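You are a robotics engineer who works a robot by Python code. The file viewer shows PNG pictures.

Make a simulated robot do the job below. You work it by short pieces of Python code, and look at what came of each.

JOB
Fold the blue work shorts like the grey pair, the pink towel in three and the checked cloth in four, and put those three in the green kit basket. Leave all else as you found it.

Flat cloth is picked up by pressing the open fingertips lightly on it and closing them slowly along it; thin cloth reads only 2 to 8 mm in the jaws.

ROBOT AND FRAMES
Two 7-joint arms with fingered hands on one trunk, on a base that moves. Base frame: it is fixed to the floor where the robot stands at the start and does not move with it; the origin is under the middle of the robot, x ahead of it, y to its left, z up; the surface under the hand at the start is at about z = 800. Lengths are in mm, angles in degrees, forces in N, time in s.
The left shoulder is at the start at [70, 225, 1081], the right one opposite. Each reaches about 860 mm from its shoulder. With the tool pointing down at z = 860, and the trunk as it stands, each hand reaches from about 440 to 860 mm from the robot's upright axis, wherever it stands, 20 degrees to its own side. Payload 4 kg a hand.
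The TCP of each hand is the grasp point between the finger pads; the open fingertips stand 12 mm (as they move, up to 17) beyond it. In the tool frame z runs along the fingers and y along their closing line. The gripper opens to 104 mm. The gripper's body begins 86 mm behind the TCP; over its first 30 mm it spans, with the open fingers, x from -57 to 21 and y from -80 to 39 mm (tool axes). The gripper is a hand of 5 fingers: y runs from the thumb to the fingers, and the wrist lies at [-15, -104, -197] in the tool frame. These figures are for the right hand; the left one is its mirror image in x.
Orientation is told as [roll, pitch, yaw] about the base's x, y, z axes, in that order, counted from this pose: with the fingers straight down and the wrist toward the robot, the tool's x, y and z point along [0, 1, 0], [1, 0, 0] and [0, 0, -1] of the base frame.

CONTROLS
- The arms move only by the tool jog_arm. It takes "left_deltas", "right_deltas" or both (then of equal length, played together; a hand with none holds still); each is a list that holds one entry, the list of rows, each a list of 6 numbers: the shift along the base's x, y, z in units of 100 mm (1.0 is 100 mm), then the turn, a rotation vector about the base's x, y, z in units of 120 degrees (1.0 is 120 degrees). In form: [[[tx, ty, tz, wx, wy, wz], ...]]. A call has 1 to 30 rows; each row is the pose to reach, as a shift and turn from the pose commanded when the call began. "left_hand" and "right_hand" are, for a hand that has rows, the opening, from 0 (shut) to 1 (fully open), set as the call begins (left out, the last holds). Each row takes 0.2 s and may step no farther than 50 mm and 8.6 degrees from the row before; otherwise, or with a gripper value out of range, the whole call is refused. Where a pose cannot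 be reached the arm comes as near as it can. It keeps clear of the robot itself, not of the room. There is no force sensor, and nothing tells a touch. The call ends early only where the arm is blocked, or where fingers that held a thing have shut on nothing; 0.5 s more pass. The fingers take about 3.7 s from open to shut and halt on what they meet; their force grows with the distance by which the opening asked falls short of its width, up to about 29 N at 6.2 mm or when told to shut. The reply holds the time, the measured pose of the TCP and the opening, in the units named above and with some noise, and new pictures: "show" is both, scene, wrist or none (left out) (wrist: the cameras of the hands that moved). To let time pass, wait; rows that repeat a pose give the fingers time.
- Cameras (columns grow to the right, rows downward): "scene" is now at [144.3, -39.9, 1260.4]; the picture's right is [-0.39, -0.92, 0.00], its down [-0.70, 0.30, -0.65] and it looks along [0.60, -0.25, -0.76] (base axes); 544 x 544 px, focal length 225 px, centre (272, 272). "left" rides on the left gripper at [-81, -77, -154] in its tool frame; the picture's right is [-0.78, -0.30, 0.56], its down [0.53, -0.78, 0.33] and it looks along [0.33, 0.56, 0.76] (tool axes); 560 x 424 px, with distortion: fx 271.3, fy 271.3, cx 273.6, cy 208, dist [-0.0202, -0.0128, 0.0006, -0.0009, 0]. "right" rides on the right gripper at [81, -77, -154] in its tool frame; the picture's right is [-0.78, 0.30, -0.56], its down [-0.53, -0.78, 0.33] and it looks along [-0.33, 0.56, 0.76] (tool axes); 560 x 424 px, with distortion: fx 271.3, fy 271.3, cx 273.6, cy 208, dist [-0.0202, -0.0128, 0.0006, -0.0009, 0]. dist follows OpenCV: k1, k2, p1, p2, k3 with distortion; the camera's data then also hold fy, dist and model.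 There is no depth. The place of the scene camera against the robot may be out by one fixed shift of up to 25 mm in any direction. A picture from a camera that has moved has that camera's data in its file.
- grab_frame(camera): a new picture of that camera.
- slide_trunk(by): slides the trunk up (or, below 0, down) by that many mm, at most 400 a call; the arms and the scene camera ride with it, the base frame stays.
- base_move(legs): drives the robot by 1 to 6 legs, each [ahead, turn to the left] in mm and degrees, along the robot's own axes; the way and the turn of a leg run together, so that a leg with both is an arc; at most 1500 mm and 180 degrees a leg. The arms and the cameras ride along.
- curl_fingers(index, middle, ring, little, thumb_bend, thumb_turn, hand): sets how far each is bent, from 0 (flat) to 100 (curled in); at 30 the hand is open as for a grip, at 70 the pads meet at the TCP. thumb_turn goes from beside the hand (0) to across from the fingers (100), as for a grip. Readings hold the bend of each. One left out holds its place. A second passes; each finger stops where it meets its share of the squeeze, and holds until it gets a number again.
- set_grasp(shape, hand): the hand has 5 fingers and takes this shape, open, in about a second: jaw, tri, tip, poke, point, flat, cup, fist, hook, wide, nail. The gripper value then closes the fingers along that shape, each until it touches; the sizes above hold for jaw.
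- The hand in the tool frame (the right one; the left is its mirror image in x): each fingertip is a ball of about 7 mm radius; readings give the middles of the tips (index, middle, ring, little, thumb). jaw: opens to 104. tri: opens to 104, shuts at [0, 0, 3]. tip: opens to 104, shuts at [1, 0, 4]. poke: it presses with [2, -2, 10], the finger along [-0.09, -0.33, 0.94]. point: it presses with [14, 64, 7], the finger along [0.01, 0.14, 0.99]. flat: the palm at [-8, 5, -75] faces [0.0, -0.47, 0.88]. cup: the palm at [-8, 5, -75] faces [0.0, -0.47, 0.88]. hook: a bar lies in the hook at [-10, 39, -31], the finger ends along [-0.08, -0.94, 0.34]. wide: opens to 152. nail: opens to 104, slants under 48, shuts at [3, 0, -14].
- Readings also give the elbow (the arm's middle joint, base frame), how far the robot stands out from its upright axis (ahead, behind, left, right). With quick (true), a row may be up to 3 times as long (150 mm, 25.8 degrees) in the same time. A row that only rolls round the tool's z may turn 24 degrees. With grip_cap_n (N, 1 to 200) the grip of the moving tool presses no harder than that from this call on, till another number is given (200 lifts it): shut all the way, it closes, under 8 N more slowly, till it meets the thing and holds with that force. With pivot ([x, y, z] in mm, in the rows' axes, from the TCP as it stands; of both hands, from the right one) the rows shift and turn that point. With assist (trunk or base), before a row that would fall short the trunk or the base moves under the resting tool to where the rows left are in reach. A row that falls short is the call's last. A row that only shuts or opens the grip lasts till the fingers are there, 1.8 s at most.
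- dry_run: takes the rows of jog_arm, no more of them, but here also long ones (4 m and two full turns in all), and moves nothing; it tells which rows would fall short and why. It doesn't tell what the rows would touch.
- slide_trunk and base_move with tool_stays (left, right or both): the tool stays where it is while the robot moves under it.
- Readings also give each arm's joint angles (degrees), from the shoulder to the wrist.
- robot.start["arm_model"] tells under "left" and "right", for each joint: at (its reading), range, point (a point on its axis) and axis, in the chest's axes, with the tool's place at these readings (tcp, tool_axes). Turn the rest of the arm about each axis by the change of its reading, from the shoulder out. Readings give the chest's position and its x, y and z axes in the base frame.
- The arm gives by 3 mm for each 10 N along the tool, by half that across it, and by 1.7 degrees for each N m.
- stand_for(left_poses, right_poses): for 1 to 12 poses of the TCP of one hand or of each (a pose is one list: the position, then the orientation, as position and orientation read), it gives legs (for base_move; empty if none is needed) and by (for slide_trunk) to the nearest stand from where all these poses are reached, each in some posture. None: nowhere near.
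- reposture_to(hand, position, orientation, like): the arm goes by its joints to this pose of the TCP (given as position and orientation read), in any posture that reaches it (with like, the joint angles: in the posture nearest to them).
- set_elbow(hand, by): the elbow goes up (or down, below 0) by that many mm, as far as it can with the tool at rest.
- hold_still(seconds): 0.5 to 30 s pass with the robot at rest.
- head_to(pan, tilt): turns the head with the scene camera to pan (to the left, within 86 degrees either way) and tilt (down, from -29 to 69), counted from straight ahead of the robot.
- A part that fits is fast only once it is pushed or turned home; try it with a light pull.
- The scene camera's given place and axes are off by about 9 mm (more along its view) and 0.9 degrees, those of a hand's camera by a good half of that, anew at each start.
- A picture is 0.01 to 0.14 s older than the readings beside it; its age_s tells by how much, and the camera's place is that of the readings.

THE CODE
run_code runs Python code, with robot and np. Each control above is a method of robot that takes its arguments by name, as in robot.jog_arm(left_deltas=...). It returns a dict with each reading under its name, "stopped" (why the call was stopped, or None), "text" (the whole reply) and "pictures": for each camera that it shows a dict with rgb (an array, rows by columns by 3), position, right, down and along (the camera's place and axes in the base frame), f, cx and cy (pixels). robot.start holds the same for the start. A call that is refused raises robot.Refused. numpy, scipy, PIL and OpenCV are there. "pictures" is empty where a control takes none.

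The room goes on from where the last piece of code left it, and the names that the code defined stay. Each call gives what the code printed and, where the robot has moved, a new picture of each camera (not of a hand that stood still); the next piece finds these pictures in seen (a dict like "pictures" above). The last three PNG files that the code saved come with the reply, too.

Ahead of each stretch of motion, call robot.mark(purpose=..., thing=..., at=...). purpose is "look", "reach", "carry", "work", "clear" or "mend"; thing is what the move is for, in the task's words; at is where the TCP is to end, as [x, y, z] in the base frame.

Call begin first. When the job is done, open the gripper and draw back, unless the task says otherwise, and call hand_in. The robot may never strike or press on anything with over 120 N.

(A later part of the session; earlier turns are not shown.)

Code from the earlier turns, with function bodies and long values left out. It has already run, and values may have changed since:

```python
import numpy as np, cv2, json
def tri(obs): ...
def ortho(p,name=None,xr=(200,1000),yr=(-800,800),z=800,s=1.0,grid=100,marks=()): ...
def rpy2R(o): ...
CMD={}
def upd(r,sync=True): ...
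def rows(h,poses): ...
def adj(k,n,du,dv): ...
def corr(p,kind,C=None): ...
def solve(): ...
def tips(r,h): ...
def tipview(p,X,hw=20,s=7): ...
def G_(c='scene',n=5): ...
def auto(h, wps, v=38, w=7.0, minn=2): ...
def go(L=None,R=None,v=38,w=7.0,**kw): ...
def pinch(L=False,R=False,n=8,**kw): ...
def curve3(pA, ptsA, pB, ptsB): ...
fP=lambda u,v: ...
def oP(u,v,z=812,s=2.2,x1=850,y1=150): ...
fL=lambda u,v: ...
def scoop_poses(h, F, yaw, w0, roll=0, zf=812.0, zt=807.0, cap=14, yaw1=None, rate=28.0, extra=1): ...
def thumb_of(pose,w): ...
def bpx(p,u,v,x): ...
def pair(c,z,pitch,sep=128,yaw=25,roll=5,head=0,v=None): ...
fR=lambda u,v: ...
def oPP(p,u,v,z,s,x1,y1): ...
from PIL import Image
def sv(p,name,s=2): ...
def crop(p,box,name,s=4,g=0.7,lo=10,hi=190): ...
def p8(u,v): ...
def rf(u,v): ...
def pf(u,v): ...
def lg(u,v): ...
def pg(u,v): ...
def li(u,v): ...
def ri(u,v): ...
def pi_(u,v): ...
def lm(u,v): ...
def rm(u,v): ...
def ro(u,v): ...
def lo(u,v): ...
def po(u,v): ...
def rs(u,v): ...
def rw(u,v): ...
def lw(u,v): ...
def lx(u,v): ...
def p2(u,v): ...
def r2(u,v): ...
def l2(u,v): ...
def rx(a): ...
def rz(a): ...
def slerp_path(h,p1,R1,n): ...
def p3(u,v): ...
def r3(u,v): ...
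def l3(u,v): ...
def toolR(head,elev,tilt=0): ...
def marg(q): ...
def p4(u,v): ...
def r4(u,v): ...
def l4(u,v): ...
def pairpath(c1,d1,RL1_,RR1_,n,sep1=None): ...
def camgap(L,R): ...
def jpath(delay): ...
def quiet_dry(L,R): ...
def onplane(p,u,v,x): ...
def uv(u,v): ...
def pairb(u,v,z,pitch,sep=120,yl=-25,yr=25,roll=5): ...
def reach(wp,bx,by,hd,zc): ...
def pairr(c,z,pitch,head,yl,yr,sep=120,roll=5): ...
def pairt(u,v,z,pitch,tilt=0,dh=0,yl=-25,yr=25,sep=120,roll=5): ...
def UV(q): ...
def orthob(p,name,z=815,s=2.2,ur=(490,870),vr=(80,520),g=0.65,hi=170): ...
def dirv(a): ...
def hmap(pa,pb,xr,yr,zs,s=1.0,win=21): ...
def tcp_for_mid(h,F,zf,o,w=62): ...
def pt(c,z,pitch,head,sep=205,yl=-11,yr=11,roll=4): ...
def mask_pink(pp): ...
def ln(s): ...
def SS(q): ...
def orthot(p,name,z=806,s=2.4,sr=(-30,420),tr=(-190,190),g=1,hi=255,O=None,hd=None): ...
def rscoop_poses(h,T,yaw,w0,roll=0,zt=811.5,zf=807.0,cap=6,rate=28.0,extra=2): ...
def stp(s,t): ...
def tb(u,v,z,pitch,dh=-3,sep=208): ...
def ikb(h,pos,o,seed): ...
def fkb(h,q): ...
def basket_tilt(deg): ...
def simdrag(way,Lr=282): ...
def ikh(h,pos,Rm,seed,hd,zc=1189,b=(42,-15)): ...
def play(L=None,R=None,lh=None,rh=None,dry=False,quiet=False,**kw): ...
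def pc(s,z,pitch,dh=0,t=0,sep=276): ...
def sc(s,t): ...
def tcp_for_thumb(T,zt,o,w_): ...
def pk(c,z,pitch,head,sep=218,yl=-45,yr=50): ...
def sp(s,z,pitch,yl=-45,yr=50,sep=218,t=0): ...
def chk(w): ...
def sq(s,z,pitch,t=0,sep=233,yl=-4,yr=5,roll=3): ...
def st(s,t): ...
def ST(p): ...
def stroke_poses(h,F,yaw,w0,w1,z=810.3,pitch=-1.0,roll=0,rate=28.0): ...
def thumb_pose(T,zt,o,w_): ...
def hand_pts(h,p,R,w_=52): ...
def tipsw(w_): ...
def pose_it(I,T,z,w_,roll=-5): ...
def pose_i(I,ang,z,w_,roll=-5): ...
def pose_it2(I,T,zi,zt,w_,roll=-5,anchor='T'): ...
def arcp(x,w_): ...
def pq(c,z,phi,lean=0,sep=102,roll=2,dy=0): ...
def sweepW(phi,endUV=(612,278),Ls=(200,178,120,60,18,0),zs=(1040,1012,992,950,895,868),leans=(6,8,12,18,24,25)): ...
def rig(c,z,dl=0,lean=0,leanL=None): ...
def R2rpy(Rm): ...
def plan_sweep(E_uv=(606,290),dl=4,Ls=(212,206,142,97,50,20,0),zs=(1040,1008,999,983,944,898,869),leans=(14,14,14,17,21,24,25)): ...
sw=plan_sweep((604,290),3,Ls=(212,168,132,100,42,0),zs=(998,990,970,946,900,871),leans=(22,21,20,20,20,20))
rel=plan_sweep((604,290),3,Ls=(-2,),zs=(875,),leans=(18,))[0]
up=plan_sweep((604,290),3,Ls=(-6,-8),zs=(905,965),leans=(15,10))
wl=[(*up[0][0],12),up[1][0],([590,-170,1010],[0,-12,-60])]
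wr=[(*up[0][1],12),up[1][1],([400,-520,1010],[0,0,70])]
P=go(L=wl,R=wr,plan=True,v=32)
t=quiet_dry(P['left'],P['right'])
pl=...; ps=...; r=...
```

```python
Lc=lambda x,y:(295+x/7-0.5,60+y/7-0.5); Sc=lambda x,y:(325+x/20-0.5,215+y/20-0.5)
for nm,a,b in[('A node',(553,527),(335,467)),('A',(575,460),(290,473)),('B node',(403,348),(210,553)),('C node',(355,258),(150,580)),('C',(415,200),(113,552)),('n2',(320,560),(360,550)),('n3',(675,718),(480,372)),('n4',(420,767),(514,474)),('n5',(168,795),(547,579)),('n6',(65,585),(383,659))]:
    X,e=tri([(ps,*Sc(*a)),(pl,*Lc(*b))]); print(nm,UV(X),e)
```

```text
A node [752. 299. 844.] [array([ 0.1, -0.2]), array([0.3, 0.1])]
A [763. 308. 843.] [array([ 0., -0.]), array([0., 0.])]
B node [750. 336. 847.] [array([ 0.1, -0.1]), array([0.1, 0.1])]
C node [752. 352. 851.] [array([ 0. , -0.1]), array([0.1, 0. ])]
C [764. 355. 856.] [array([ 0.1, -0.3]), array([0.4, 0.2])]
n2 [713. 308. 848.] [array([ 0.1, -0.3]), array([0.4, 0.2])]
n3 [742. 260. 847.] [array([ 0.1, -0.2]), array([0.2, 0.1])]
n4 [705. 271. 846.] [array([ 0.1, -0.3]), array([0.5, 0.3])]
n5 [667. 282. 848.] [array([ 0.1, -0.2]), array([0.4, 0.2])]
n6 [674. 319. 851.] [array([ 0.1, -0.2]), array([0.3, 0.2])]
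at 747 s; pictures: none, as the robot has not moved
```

```python
o=[0,-20,-68]; wT=39.6
Ta=np.array(uv(741,291)); sdir=np.array(uv(741+0.17,291+0.985))-Ta
robot.mark(purpose='work',thing='checked cloth (smooth the top layer square)',at=list(np.round(tcp_for_thumb(Ta,848,o,wT))))
wl=[(tcp_for_thumb(Ta+[-20,95],965,o,wT),[0,-17,-66]),(tcp_for_thumb(Ta,872,o,wT),o,26),(tcp_for_thumb(Ta,848.5,o,wT),o,8)]
P=go(L=wl,plan=True,v=36)
dr=[thumb_pose(Ta+sdir*x,848.5+0.12*x,o,wT) for x in(2,5,8,11,12)]
t=quiet_dry(P['left']+dr,None); print(t)
if 'every row' in t:
    r=play(L=P['left']+dr); print(UV(tips(r,'left')[4]))
    ps2=G_('scene',9); pl2=G_('left',5)
    orthob(ps2,'b.png',z=848,s=3,ur=(530,830),vr=(100,430),g=1.2,hi=255)
    orthob(pl2,'l.png',z=848,s=4,ur=(620,830),vr=(150,410),g=1.6,hi=255)
```

```text
every row is in reach
t 752.0 stopped None chest [43.0, -256.0, 1186.0] base [44.5, -258.5, -7.9]
  left [663.7, -487.9, 862.0] [-0.1, -19.9, -68.2] w 39.6 q [72.7, 5.8, -93.2, 57.8, 93.2, -20.8, -18.0] elb [457.0, -73.0, 1087.0]
  right [399.8, -520.1, 1010.1] [-0.1, 0.0, 70.2] w 40.7 q [88.3, 76.3, -83.8, 126.0, 111.2, -61.7, -32.5] elb [134.0, -815.0, 1185.0]
[743. 302. 850.]
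at 752 s; pictures: scene, left, b.png, l.png
```

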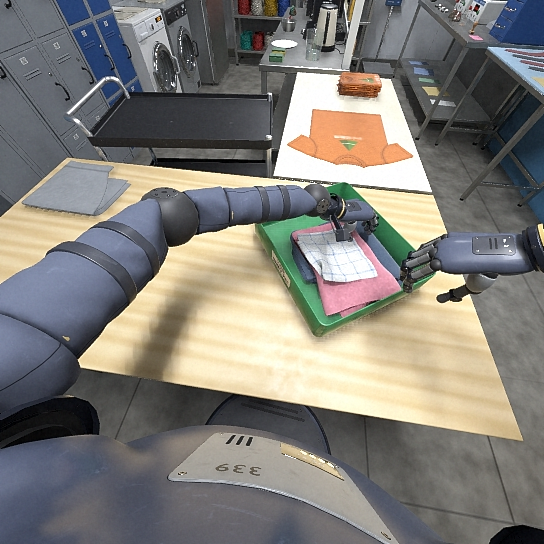

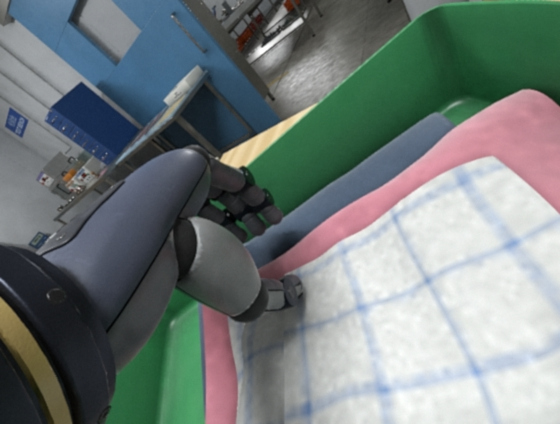

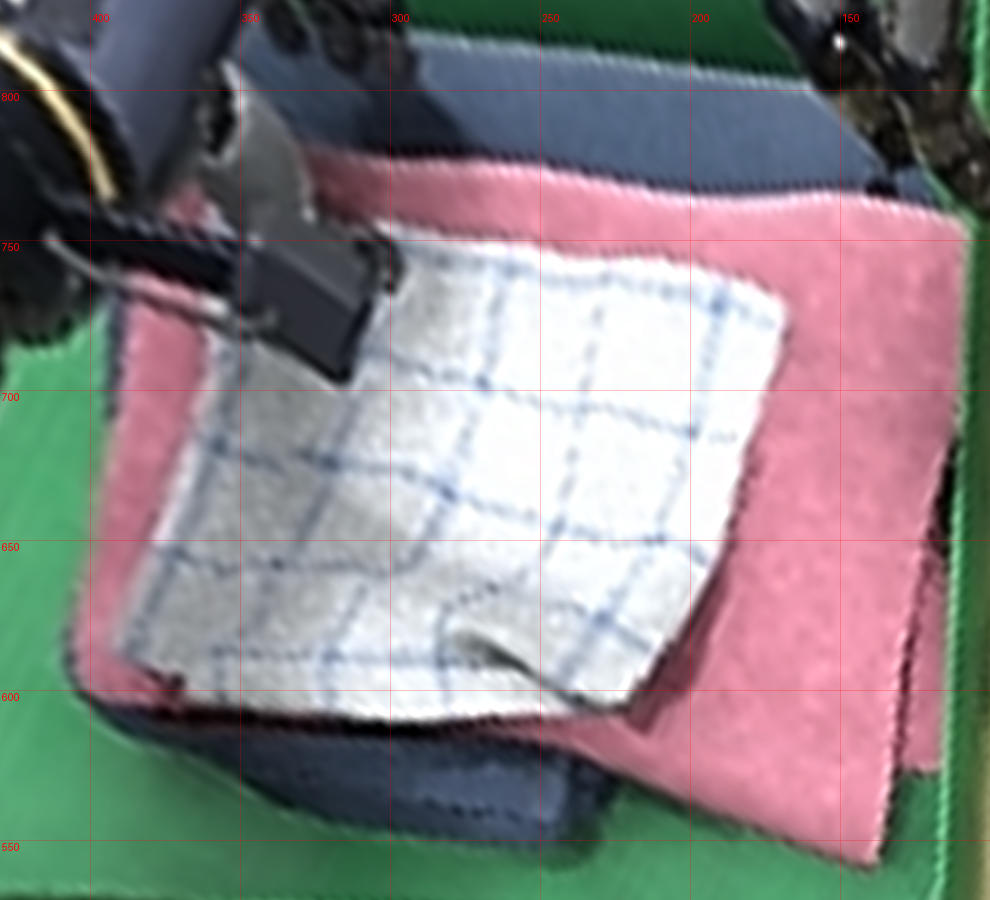

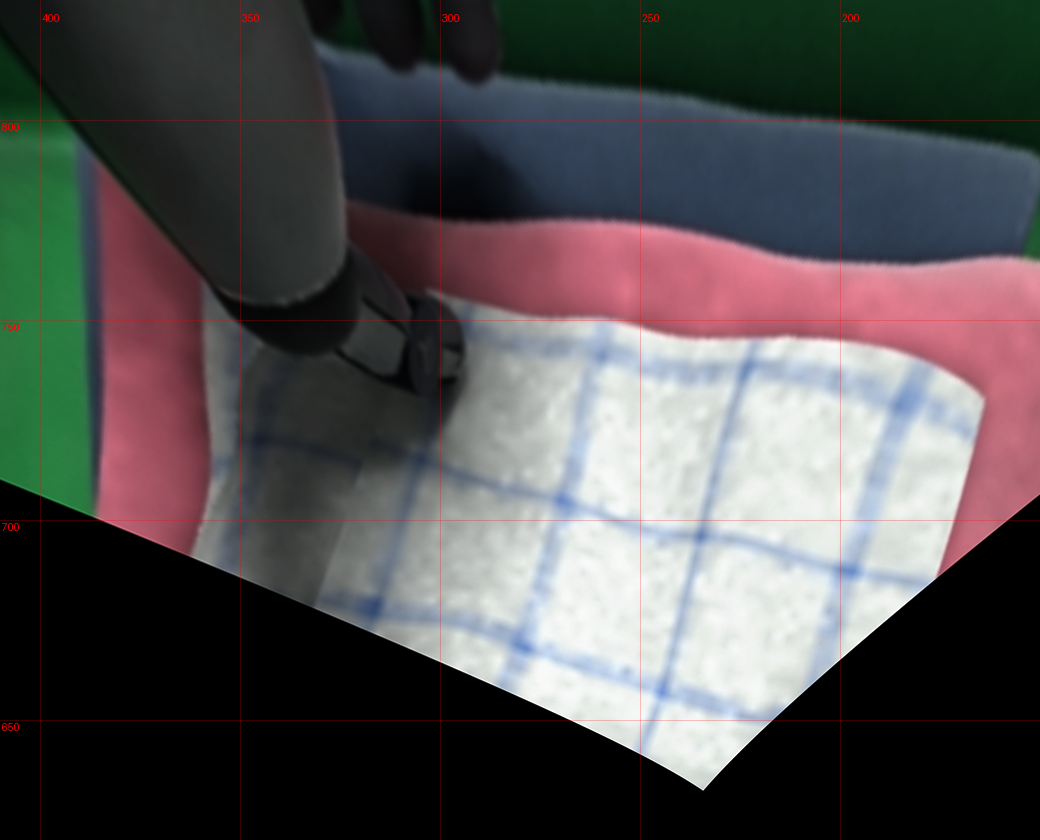

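```python
Ta=np.array(uv(740,288))
seq=[thumb_pose(Ta+sdir*7,853,o,wT),thumb_pose(Ta,852,o,wT),thumb_pose(Ta,846,o,wT),thumb_pose(Ta,843,o,wT)]+[thumb_pose(Ta+sdir*x,843+0.1*x,o,wT) for x in(2,5,8,11,12)]
t=quiet_dry(seq,None); print(t)
if 'every row' in t:
    r=play(L=seq); print(UV(tips(r,'left')[4]))
    ps2=G_('scene',9); pl2=G_('left',5)
    orthob(ps2,'b.png',z=848,s=3,ur=(530,830),vr=(100,430),g=1.2,hi=255)
    orthob(pl2,'l.png',z=846,s=4,ur=(620,830),vr=(150,410),g=1.2,hi=235)
```

```text
every row is in reach
t 754.0 stopped None chest [42.9, -256.1, 1187.9] base [44.5, -258.5, -7.9]
  left [660.6, -488.6, 856.4] [0.0, -19.9, -68.2] w 39.6 q [72.6, 5.6, -94.7, 57.7, 93.7, -19.5, -17.7] elb [456.0, -74.0, 1088.0]
  right [399.7, -520.1, 1010.1] [-0.1, 0.0, 70.2] w 40.7 q [88.1, 76.3, -83.9, 126.1, 111.0, -61.5, -32.6] elb [134.0, -815.0, 1187.0]
[742. 299. 844.]
at 754 s; pictures: scene, left, b.png, l.png
```

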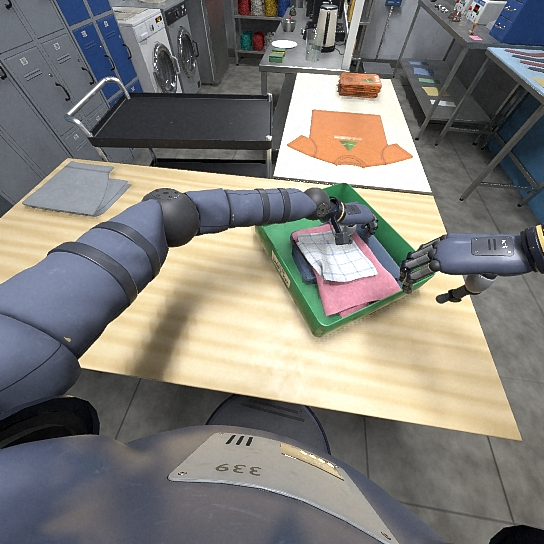

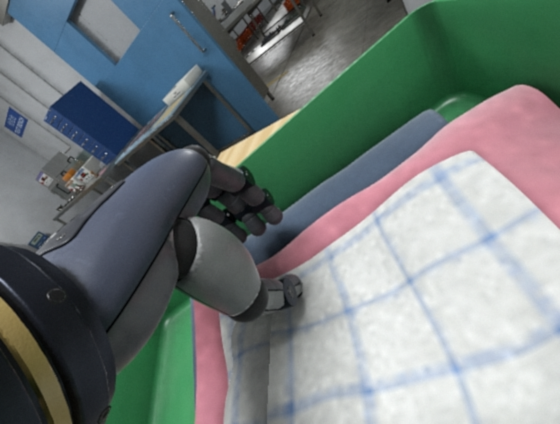

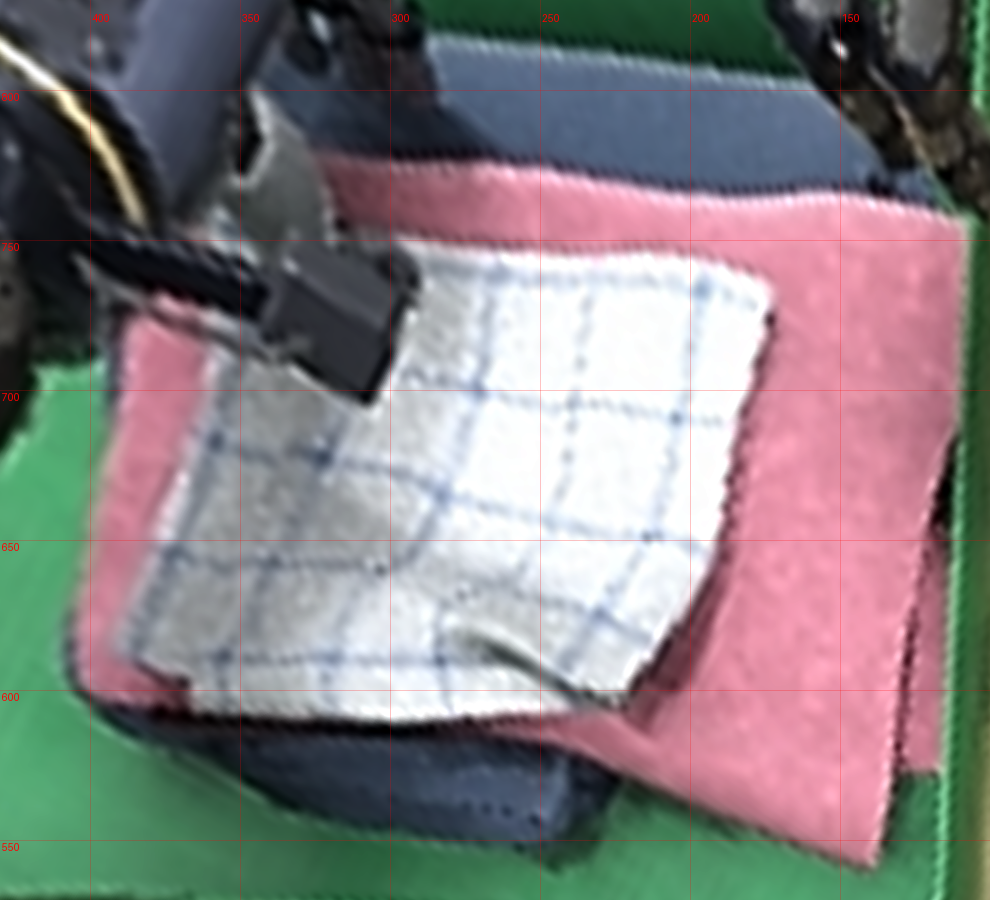

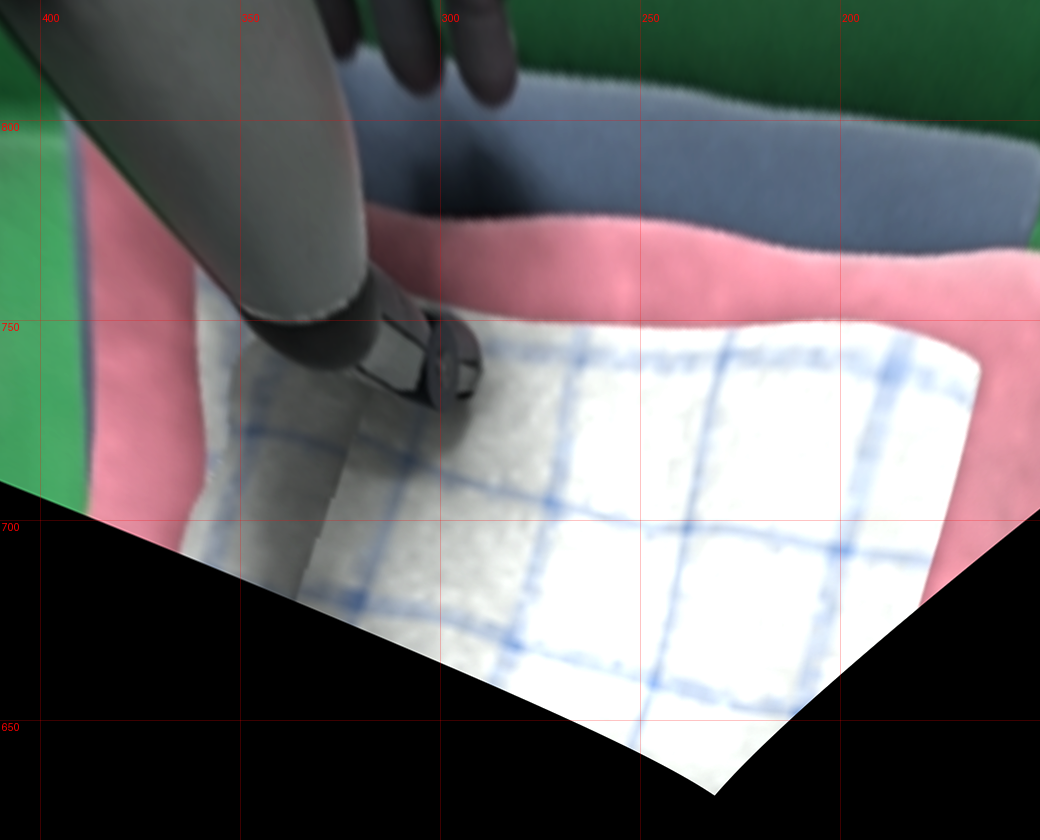

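```python
seq=[thumb_pose(Ta+sdir*12,841.5,o,wT)]+[thumb_pose(Ta+sdir*x,841+0.12*(x-12),o,wT) for x in(14,17,20,23,26,28)]
t=quiet_dry(seq,None); print(t)
if 'every row' in t:
    r=play(L=seq); print(UV(tips(r,'left')[4]))
    ps2=G_('scene',9); pl2=G_('left',5)
    orthob(ps2,'b.png',z=848,s=3,ur=(530,830),vr=(100,430),g=1.2,hi=255)
    orthob(pl2,'l.png',z=846,s=4,ur=(620,830),vr=(150,410),g=1.2,hi=235)
```

```text
every row is in reach
t 755.7 stopped None chest [42.8, -256.1, 1187.9] base [44.5, -258.5, -7.9]
  left [675.1, -482.4, 855.9] [-0.1, -19.9, -68.2] w 40.3 q [70.8, 5.0, -90.3, 53.8, 98.0, -22.2, -26.3] elb [453.0, -77.0, 1079.0]
  right [399.7, -520.2, 1010.1] [-0.1, 0.0, 70.2] w 40.7 q [88.1, 76.3, -83.9, 126.1, 111.0, -61.5, -32.6] elb [134.0, -815.0, 1187.0]
[744. 314. 844.]
at 756 s; pictures: scene, left, b.png, l.png
```

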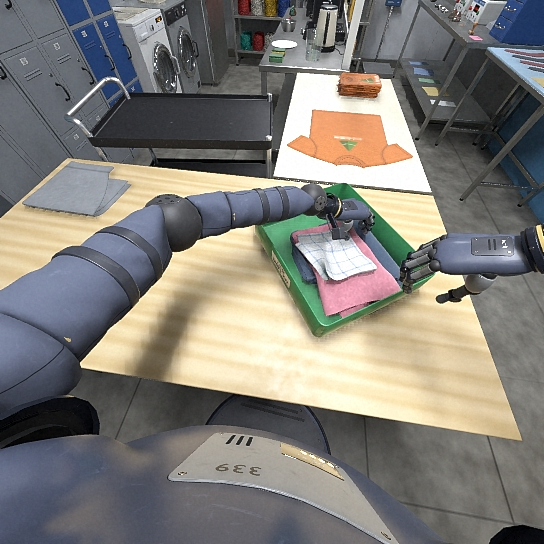

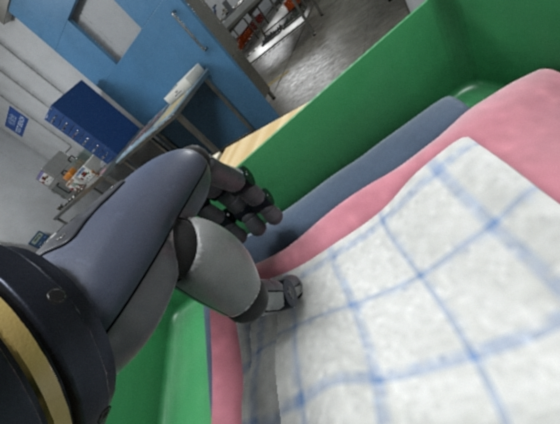

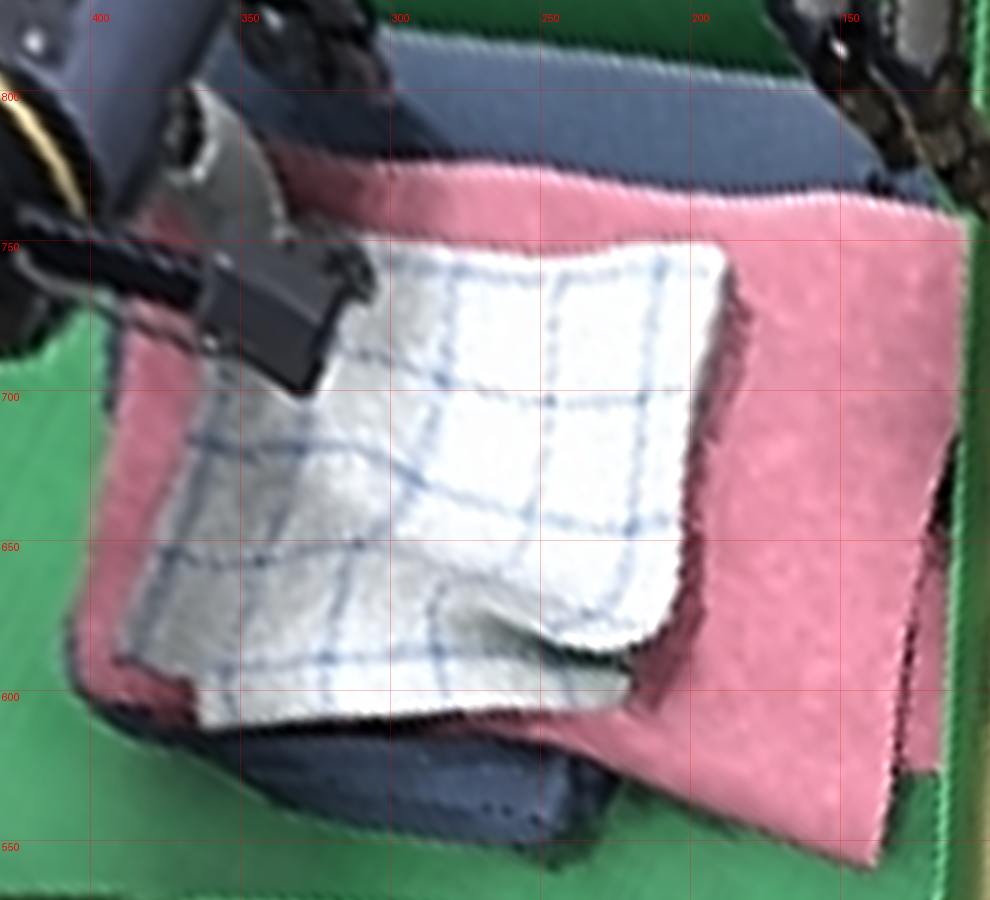

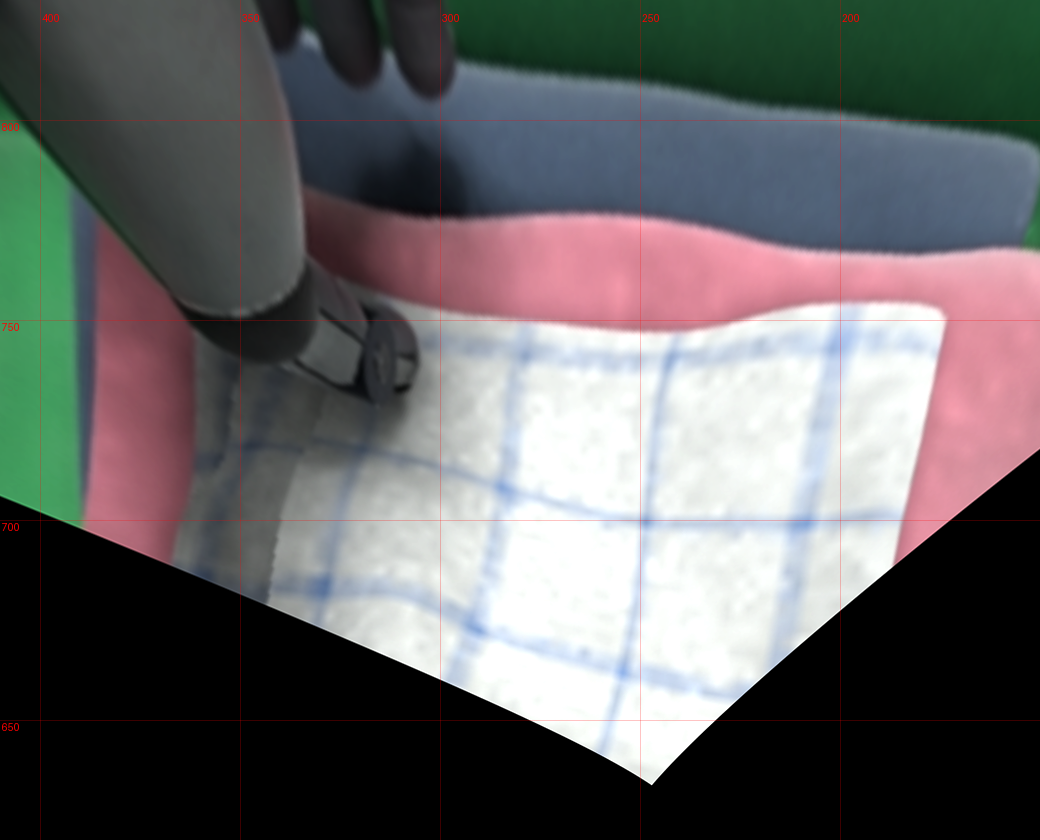

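```python
robot.mark(purpose='clear',thing='checked cloth',at=[560,-120,1010])
p0=CMD['left'][0]
wl=[([p0[0],p0[1],880],o,9),([p0[0]-15,p0[1]+45,965],[0,-17,-66]),([560,-120,1010],[0,-12,-58])]
P=go(L=wl,plan=True,v=36)
t=quiet_dry(P['left'],None); print(t)
if 'every row' in t:
    r=play(L=P['left'][:4],quiet=True)
    n=len(P['left'])-4
    r=play(L=P['left'][4:],R=slerp_path('right',[375,-560,1015],rpy2R([0,0,62]),n),lh=1.0,rh=1.0)
    r=robot.hold_still(seconds=1.5); upd(r,False)
    ps=G_('scene',11); pl=G_('left',5)
    crop(ps,(270,195,420,335),'s.png',s=8,g=1.1,lo=30,hi=250)
    orthob(ps,'b.png',z=848,s=3,ur=(530,830),vr=(100,430),g=1.2,hi=255)
    crop(pl,(280,10,540,260),'l.png',s=5,g=1.3,lo=30,hi=255)
```

```text
every row is in reach
t 759.8 stopped None chest [42.7, -256.0, 1186.3] base [44.5, -258.5, -7.9]
  left [559.7, -120.4, 1010.0] [0.1, -12.3, -58.1] w 97.6 q [99.3, 73.0, -101.7, 119.6, 95.8, -37.0, -6.5] elb [299.0, 249.0, 1201.0]
  right [374.1, -560.5, 1015.1] [0.0, 0.1, 61.8] w 97.2 q [88.1, 87.1, -82.5, 129.5, 111.6, -61.8, -31.0] elb [73.0, -819.0, 1188.0]
at 762 s; pictures: scene, right, left, s.png, b.png, l.png
```

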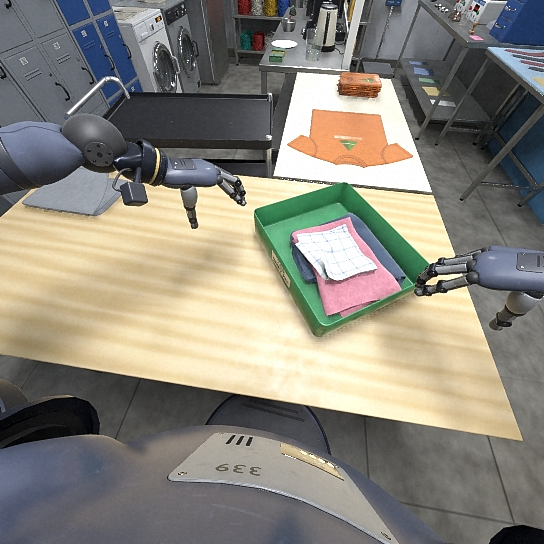

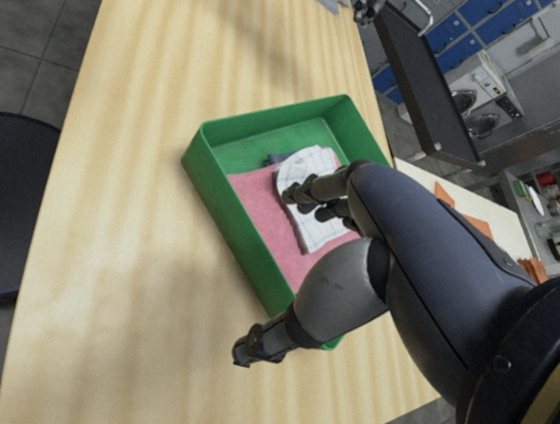

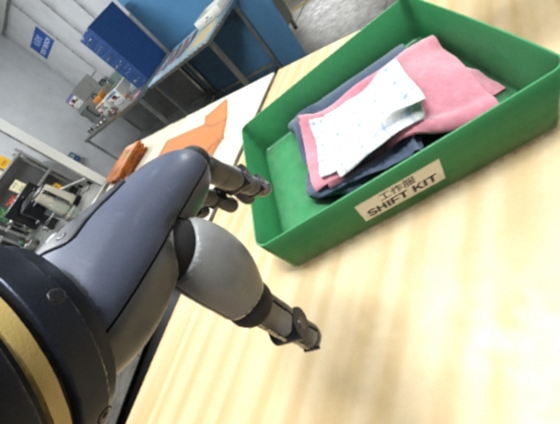

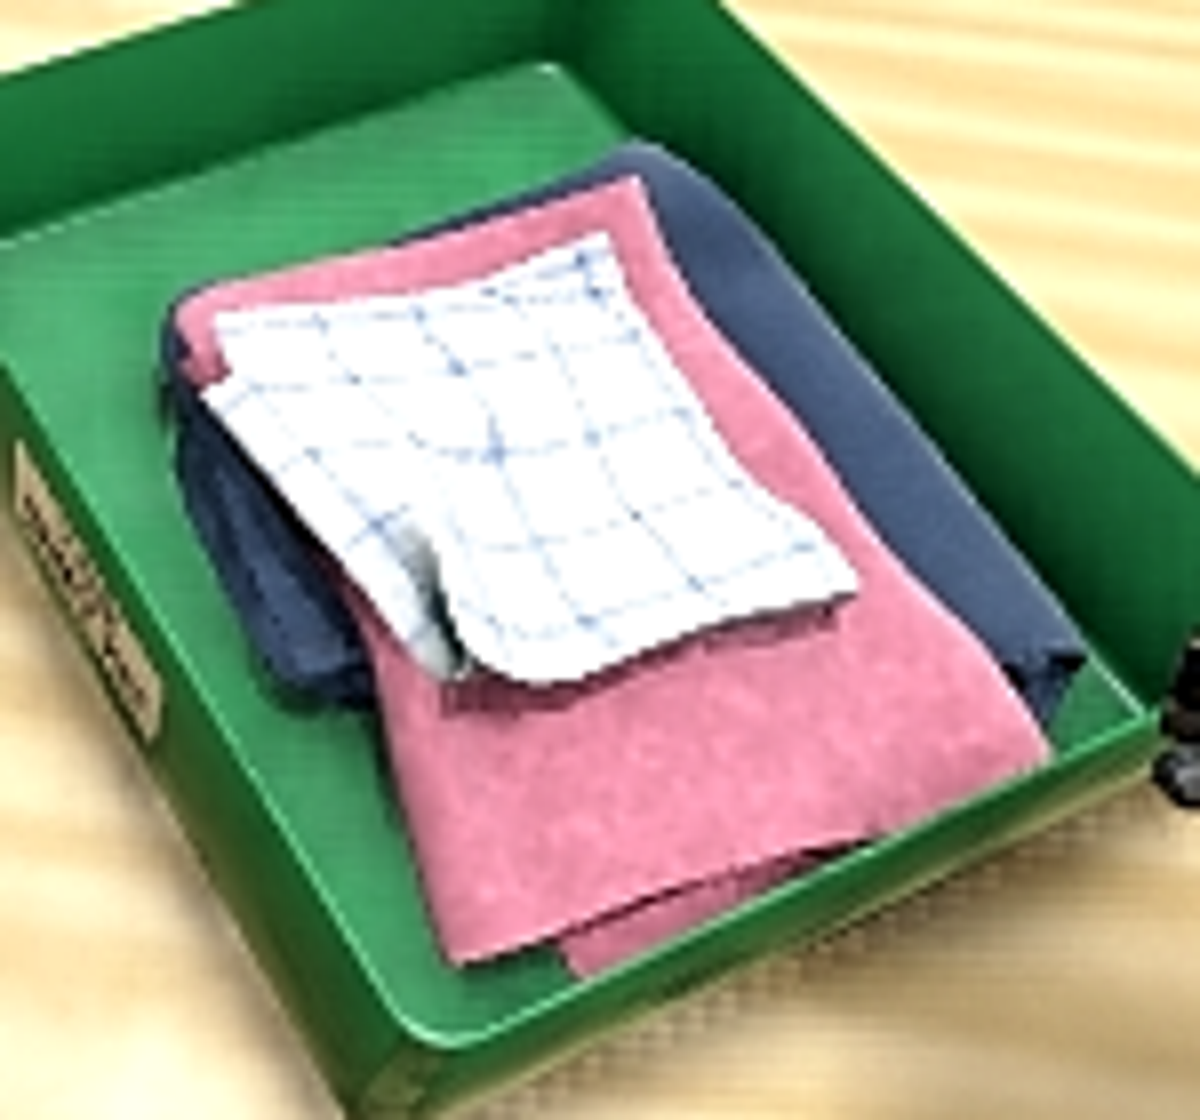

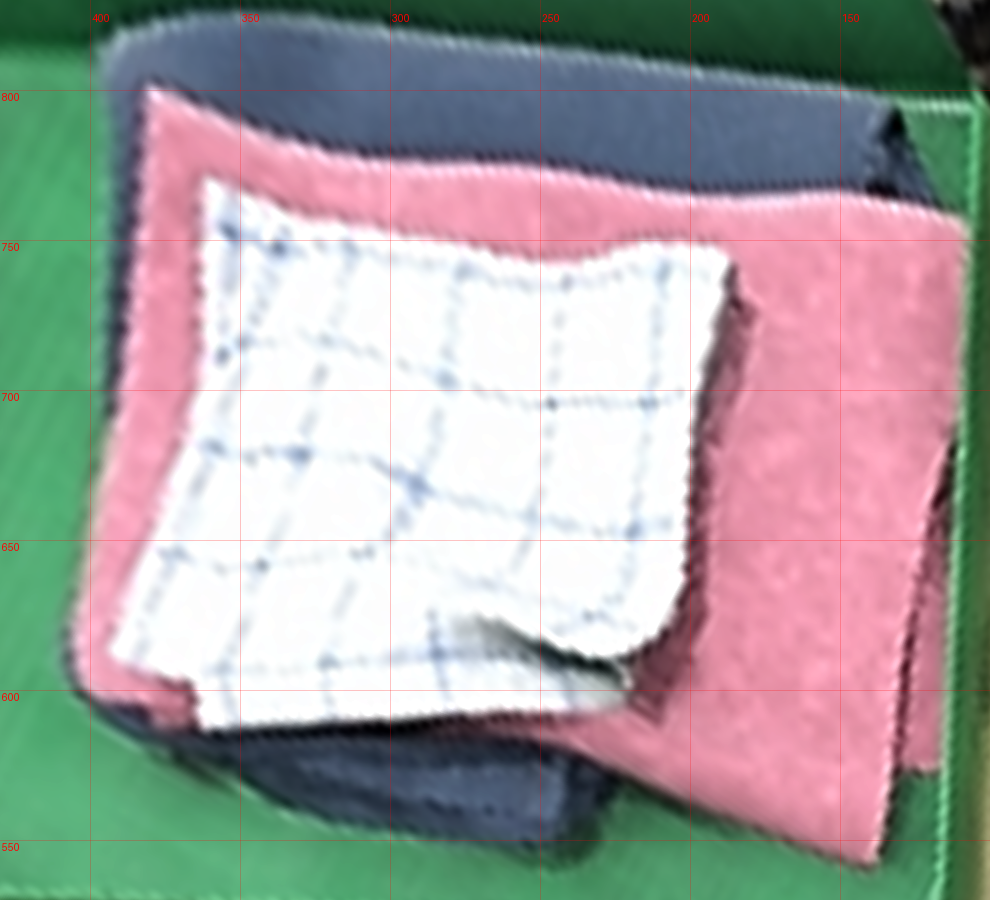

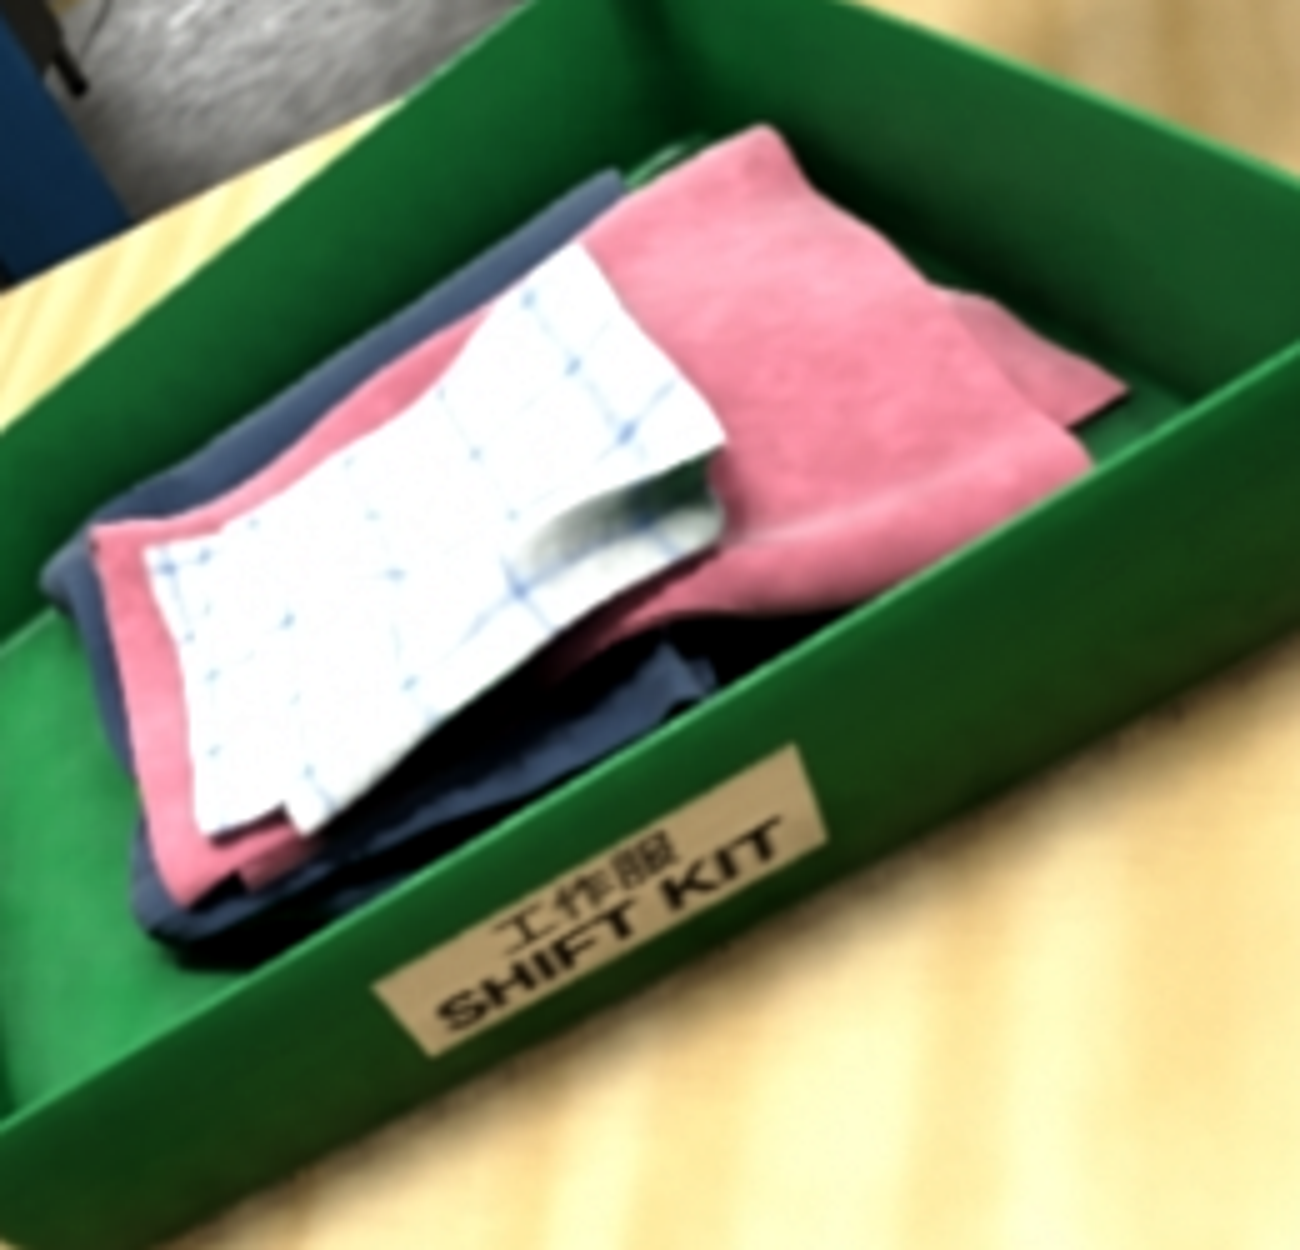

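```python
Lc=lambda x,y:(280+x/5-0.5,10+y/5-0.5); Sc=lambda x,y:(270+x/8-0.5,195+y/8-0.5)
for nm,a,b in[('row6 col7',(590,621),(628,432)),('row6 col8',(695,583),(573,366)),('row6 col9',(803,546),(528,299)),('far corner',(858,583),(580,243)),('mid',(497,453),(395,573)),('crease',(378,523),(519,592)),('C',(608,232),(143,548)),('crease hem',(203,396),(305,835))]:
    X,e=tri([(ps,*Sc(*a)),(pl,*Lc(*b))]); print(nm,UV(X),e)
ortho(ps,'o.png',xr=(220,1020),yr=(-720,700),z=803,s=0.9,grid=100,marks=[(715,330),(1010,330),(715,655),(1010,655)])
ortho(ps,'rim.png',xr=(300,920),yr=(-720,-120),z=890,s=1.5,grid=50,marks=[(358,-373),(698,-170),(870,-450),(537,-657)])
```

```text
row6 col7 [651. 217. 853.] [array([ 0. , -0.1]), array([0.1, 0. ])]
row6 col8 [691. 212. 856.] [array([ 0.1, -0.2]), array([0.3, 0.1])]
row6 col9 [730. 205. 861.] [array([ 0.1, -0.2]), array([0.4, 0.1])]
far corner [732. 184. 865.] [array([ 0., -0.]), array([0.1, 0. ])]
mid [669. 292. 848.] [array([ 0. , -0.1]), array([0.2, 0.1])]
crease [600. 273. 871.] [array([ 0., -0.]), array([0.1, 0. ])]
C [765. 356. 856.] [array([ 0. , -0.1]), array([0.2, 0.1])]
crease hem [585. 359. 853.] [array([ 0. , -0.1]), array([0.3, 0.1])]
at 762 s; pictures: o.png, rim.png
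```

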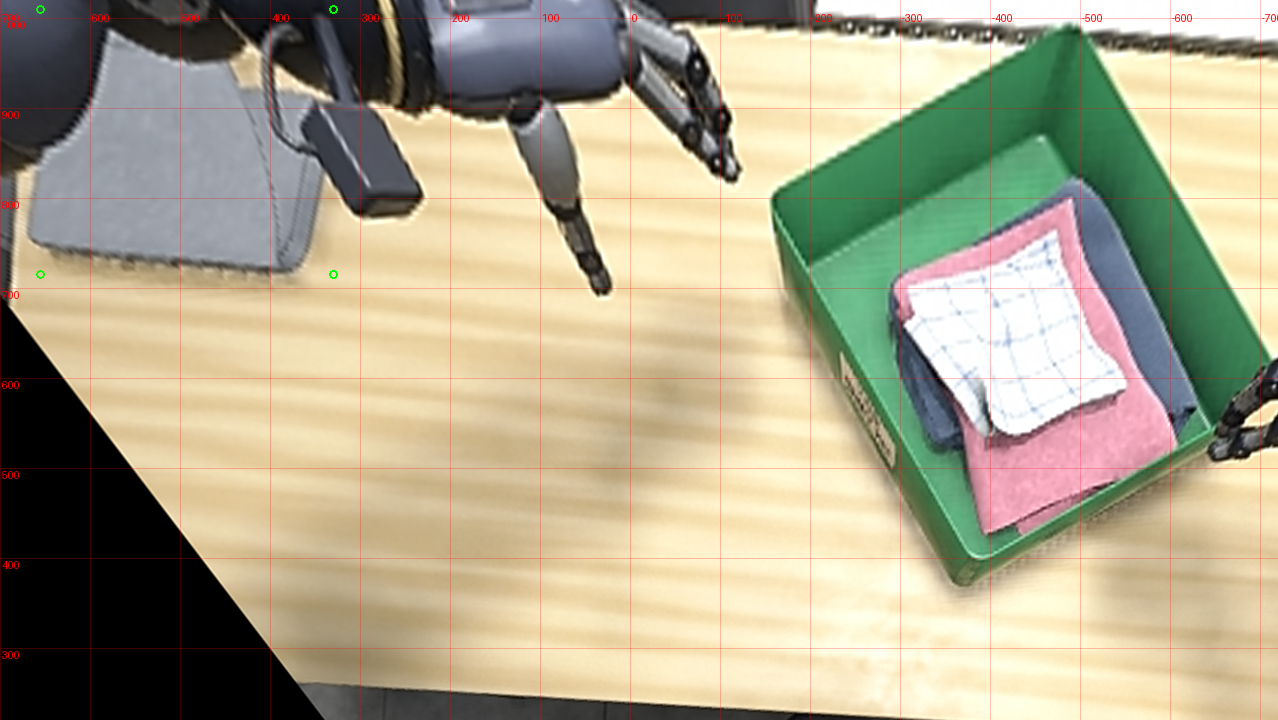

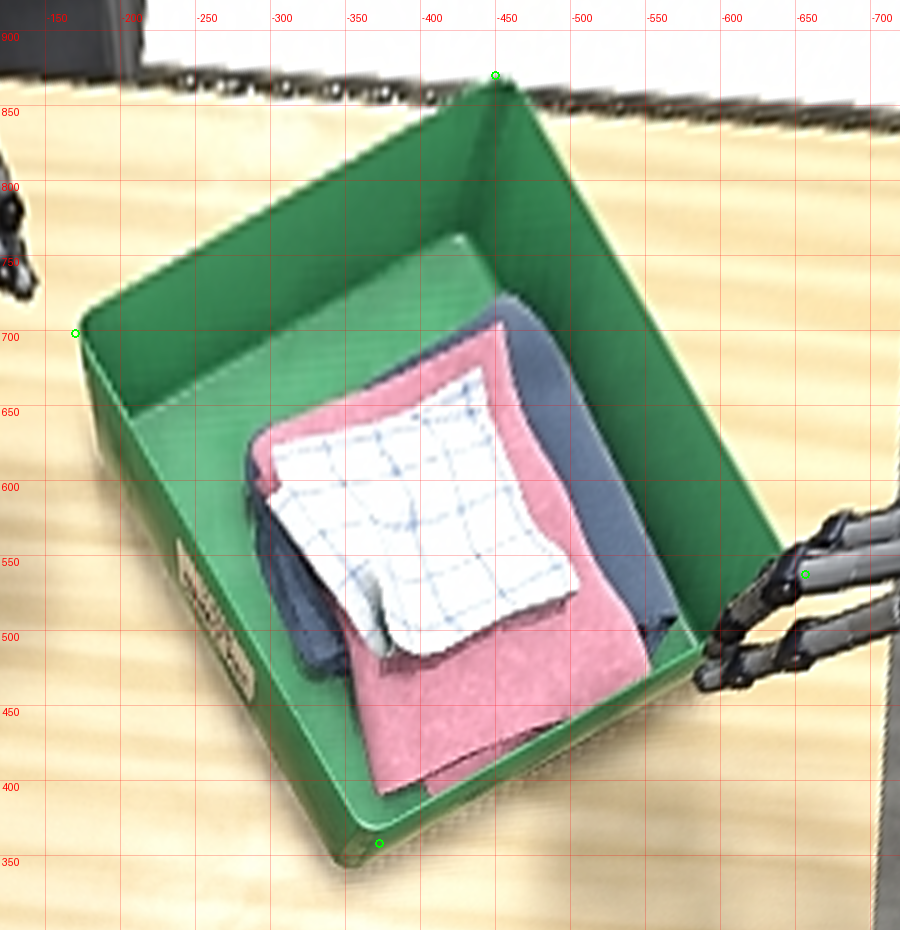

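Request:
hand_in()

```text
Handed in.
```

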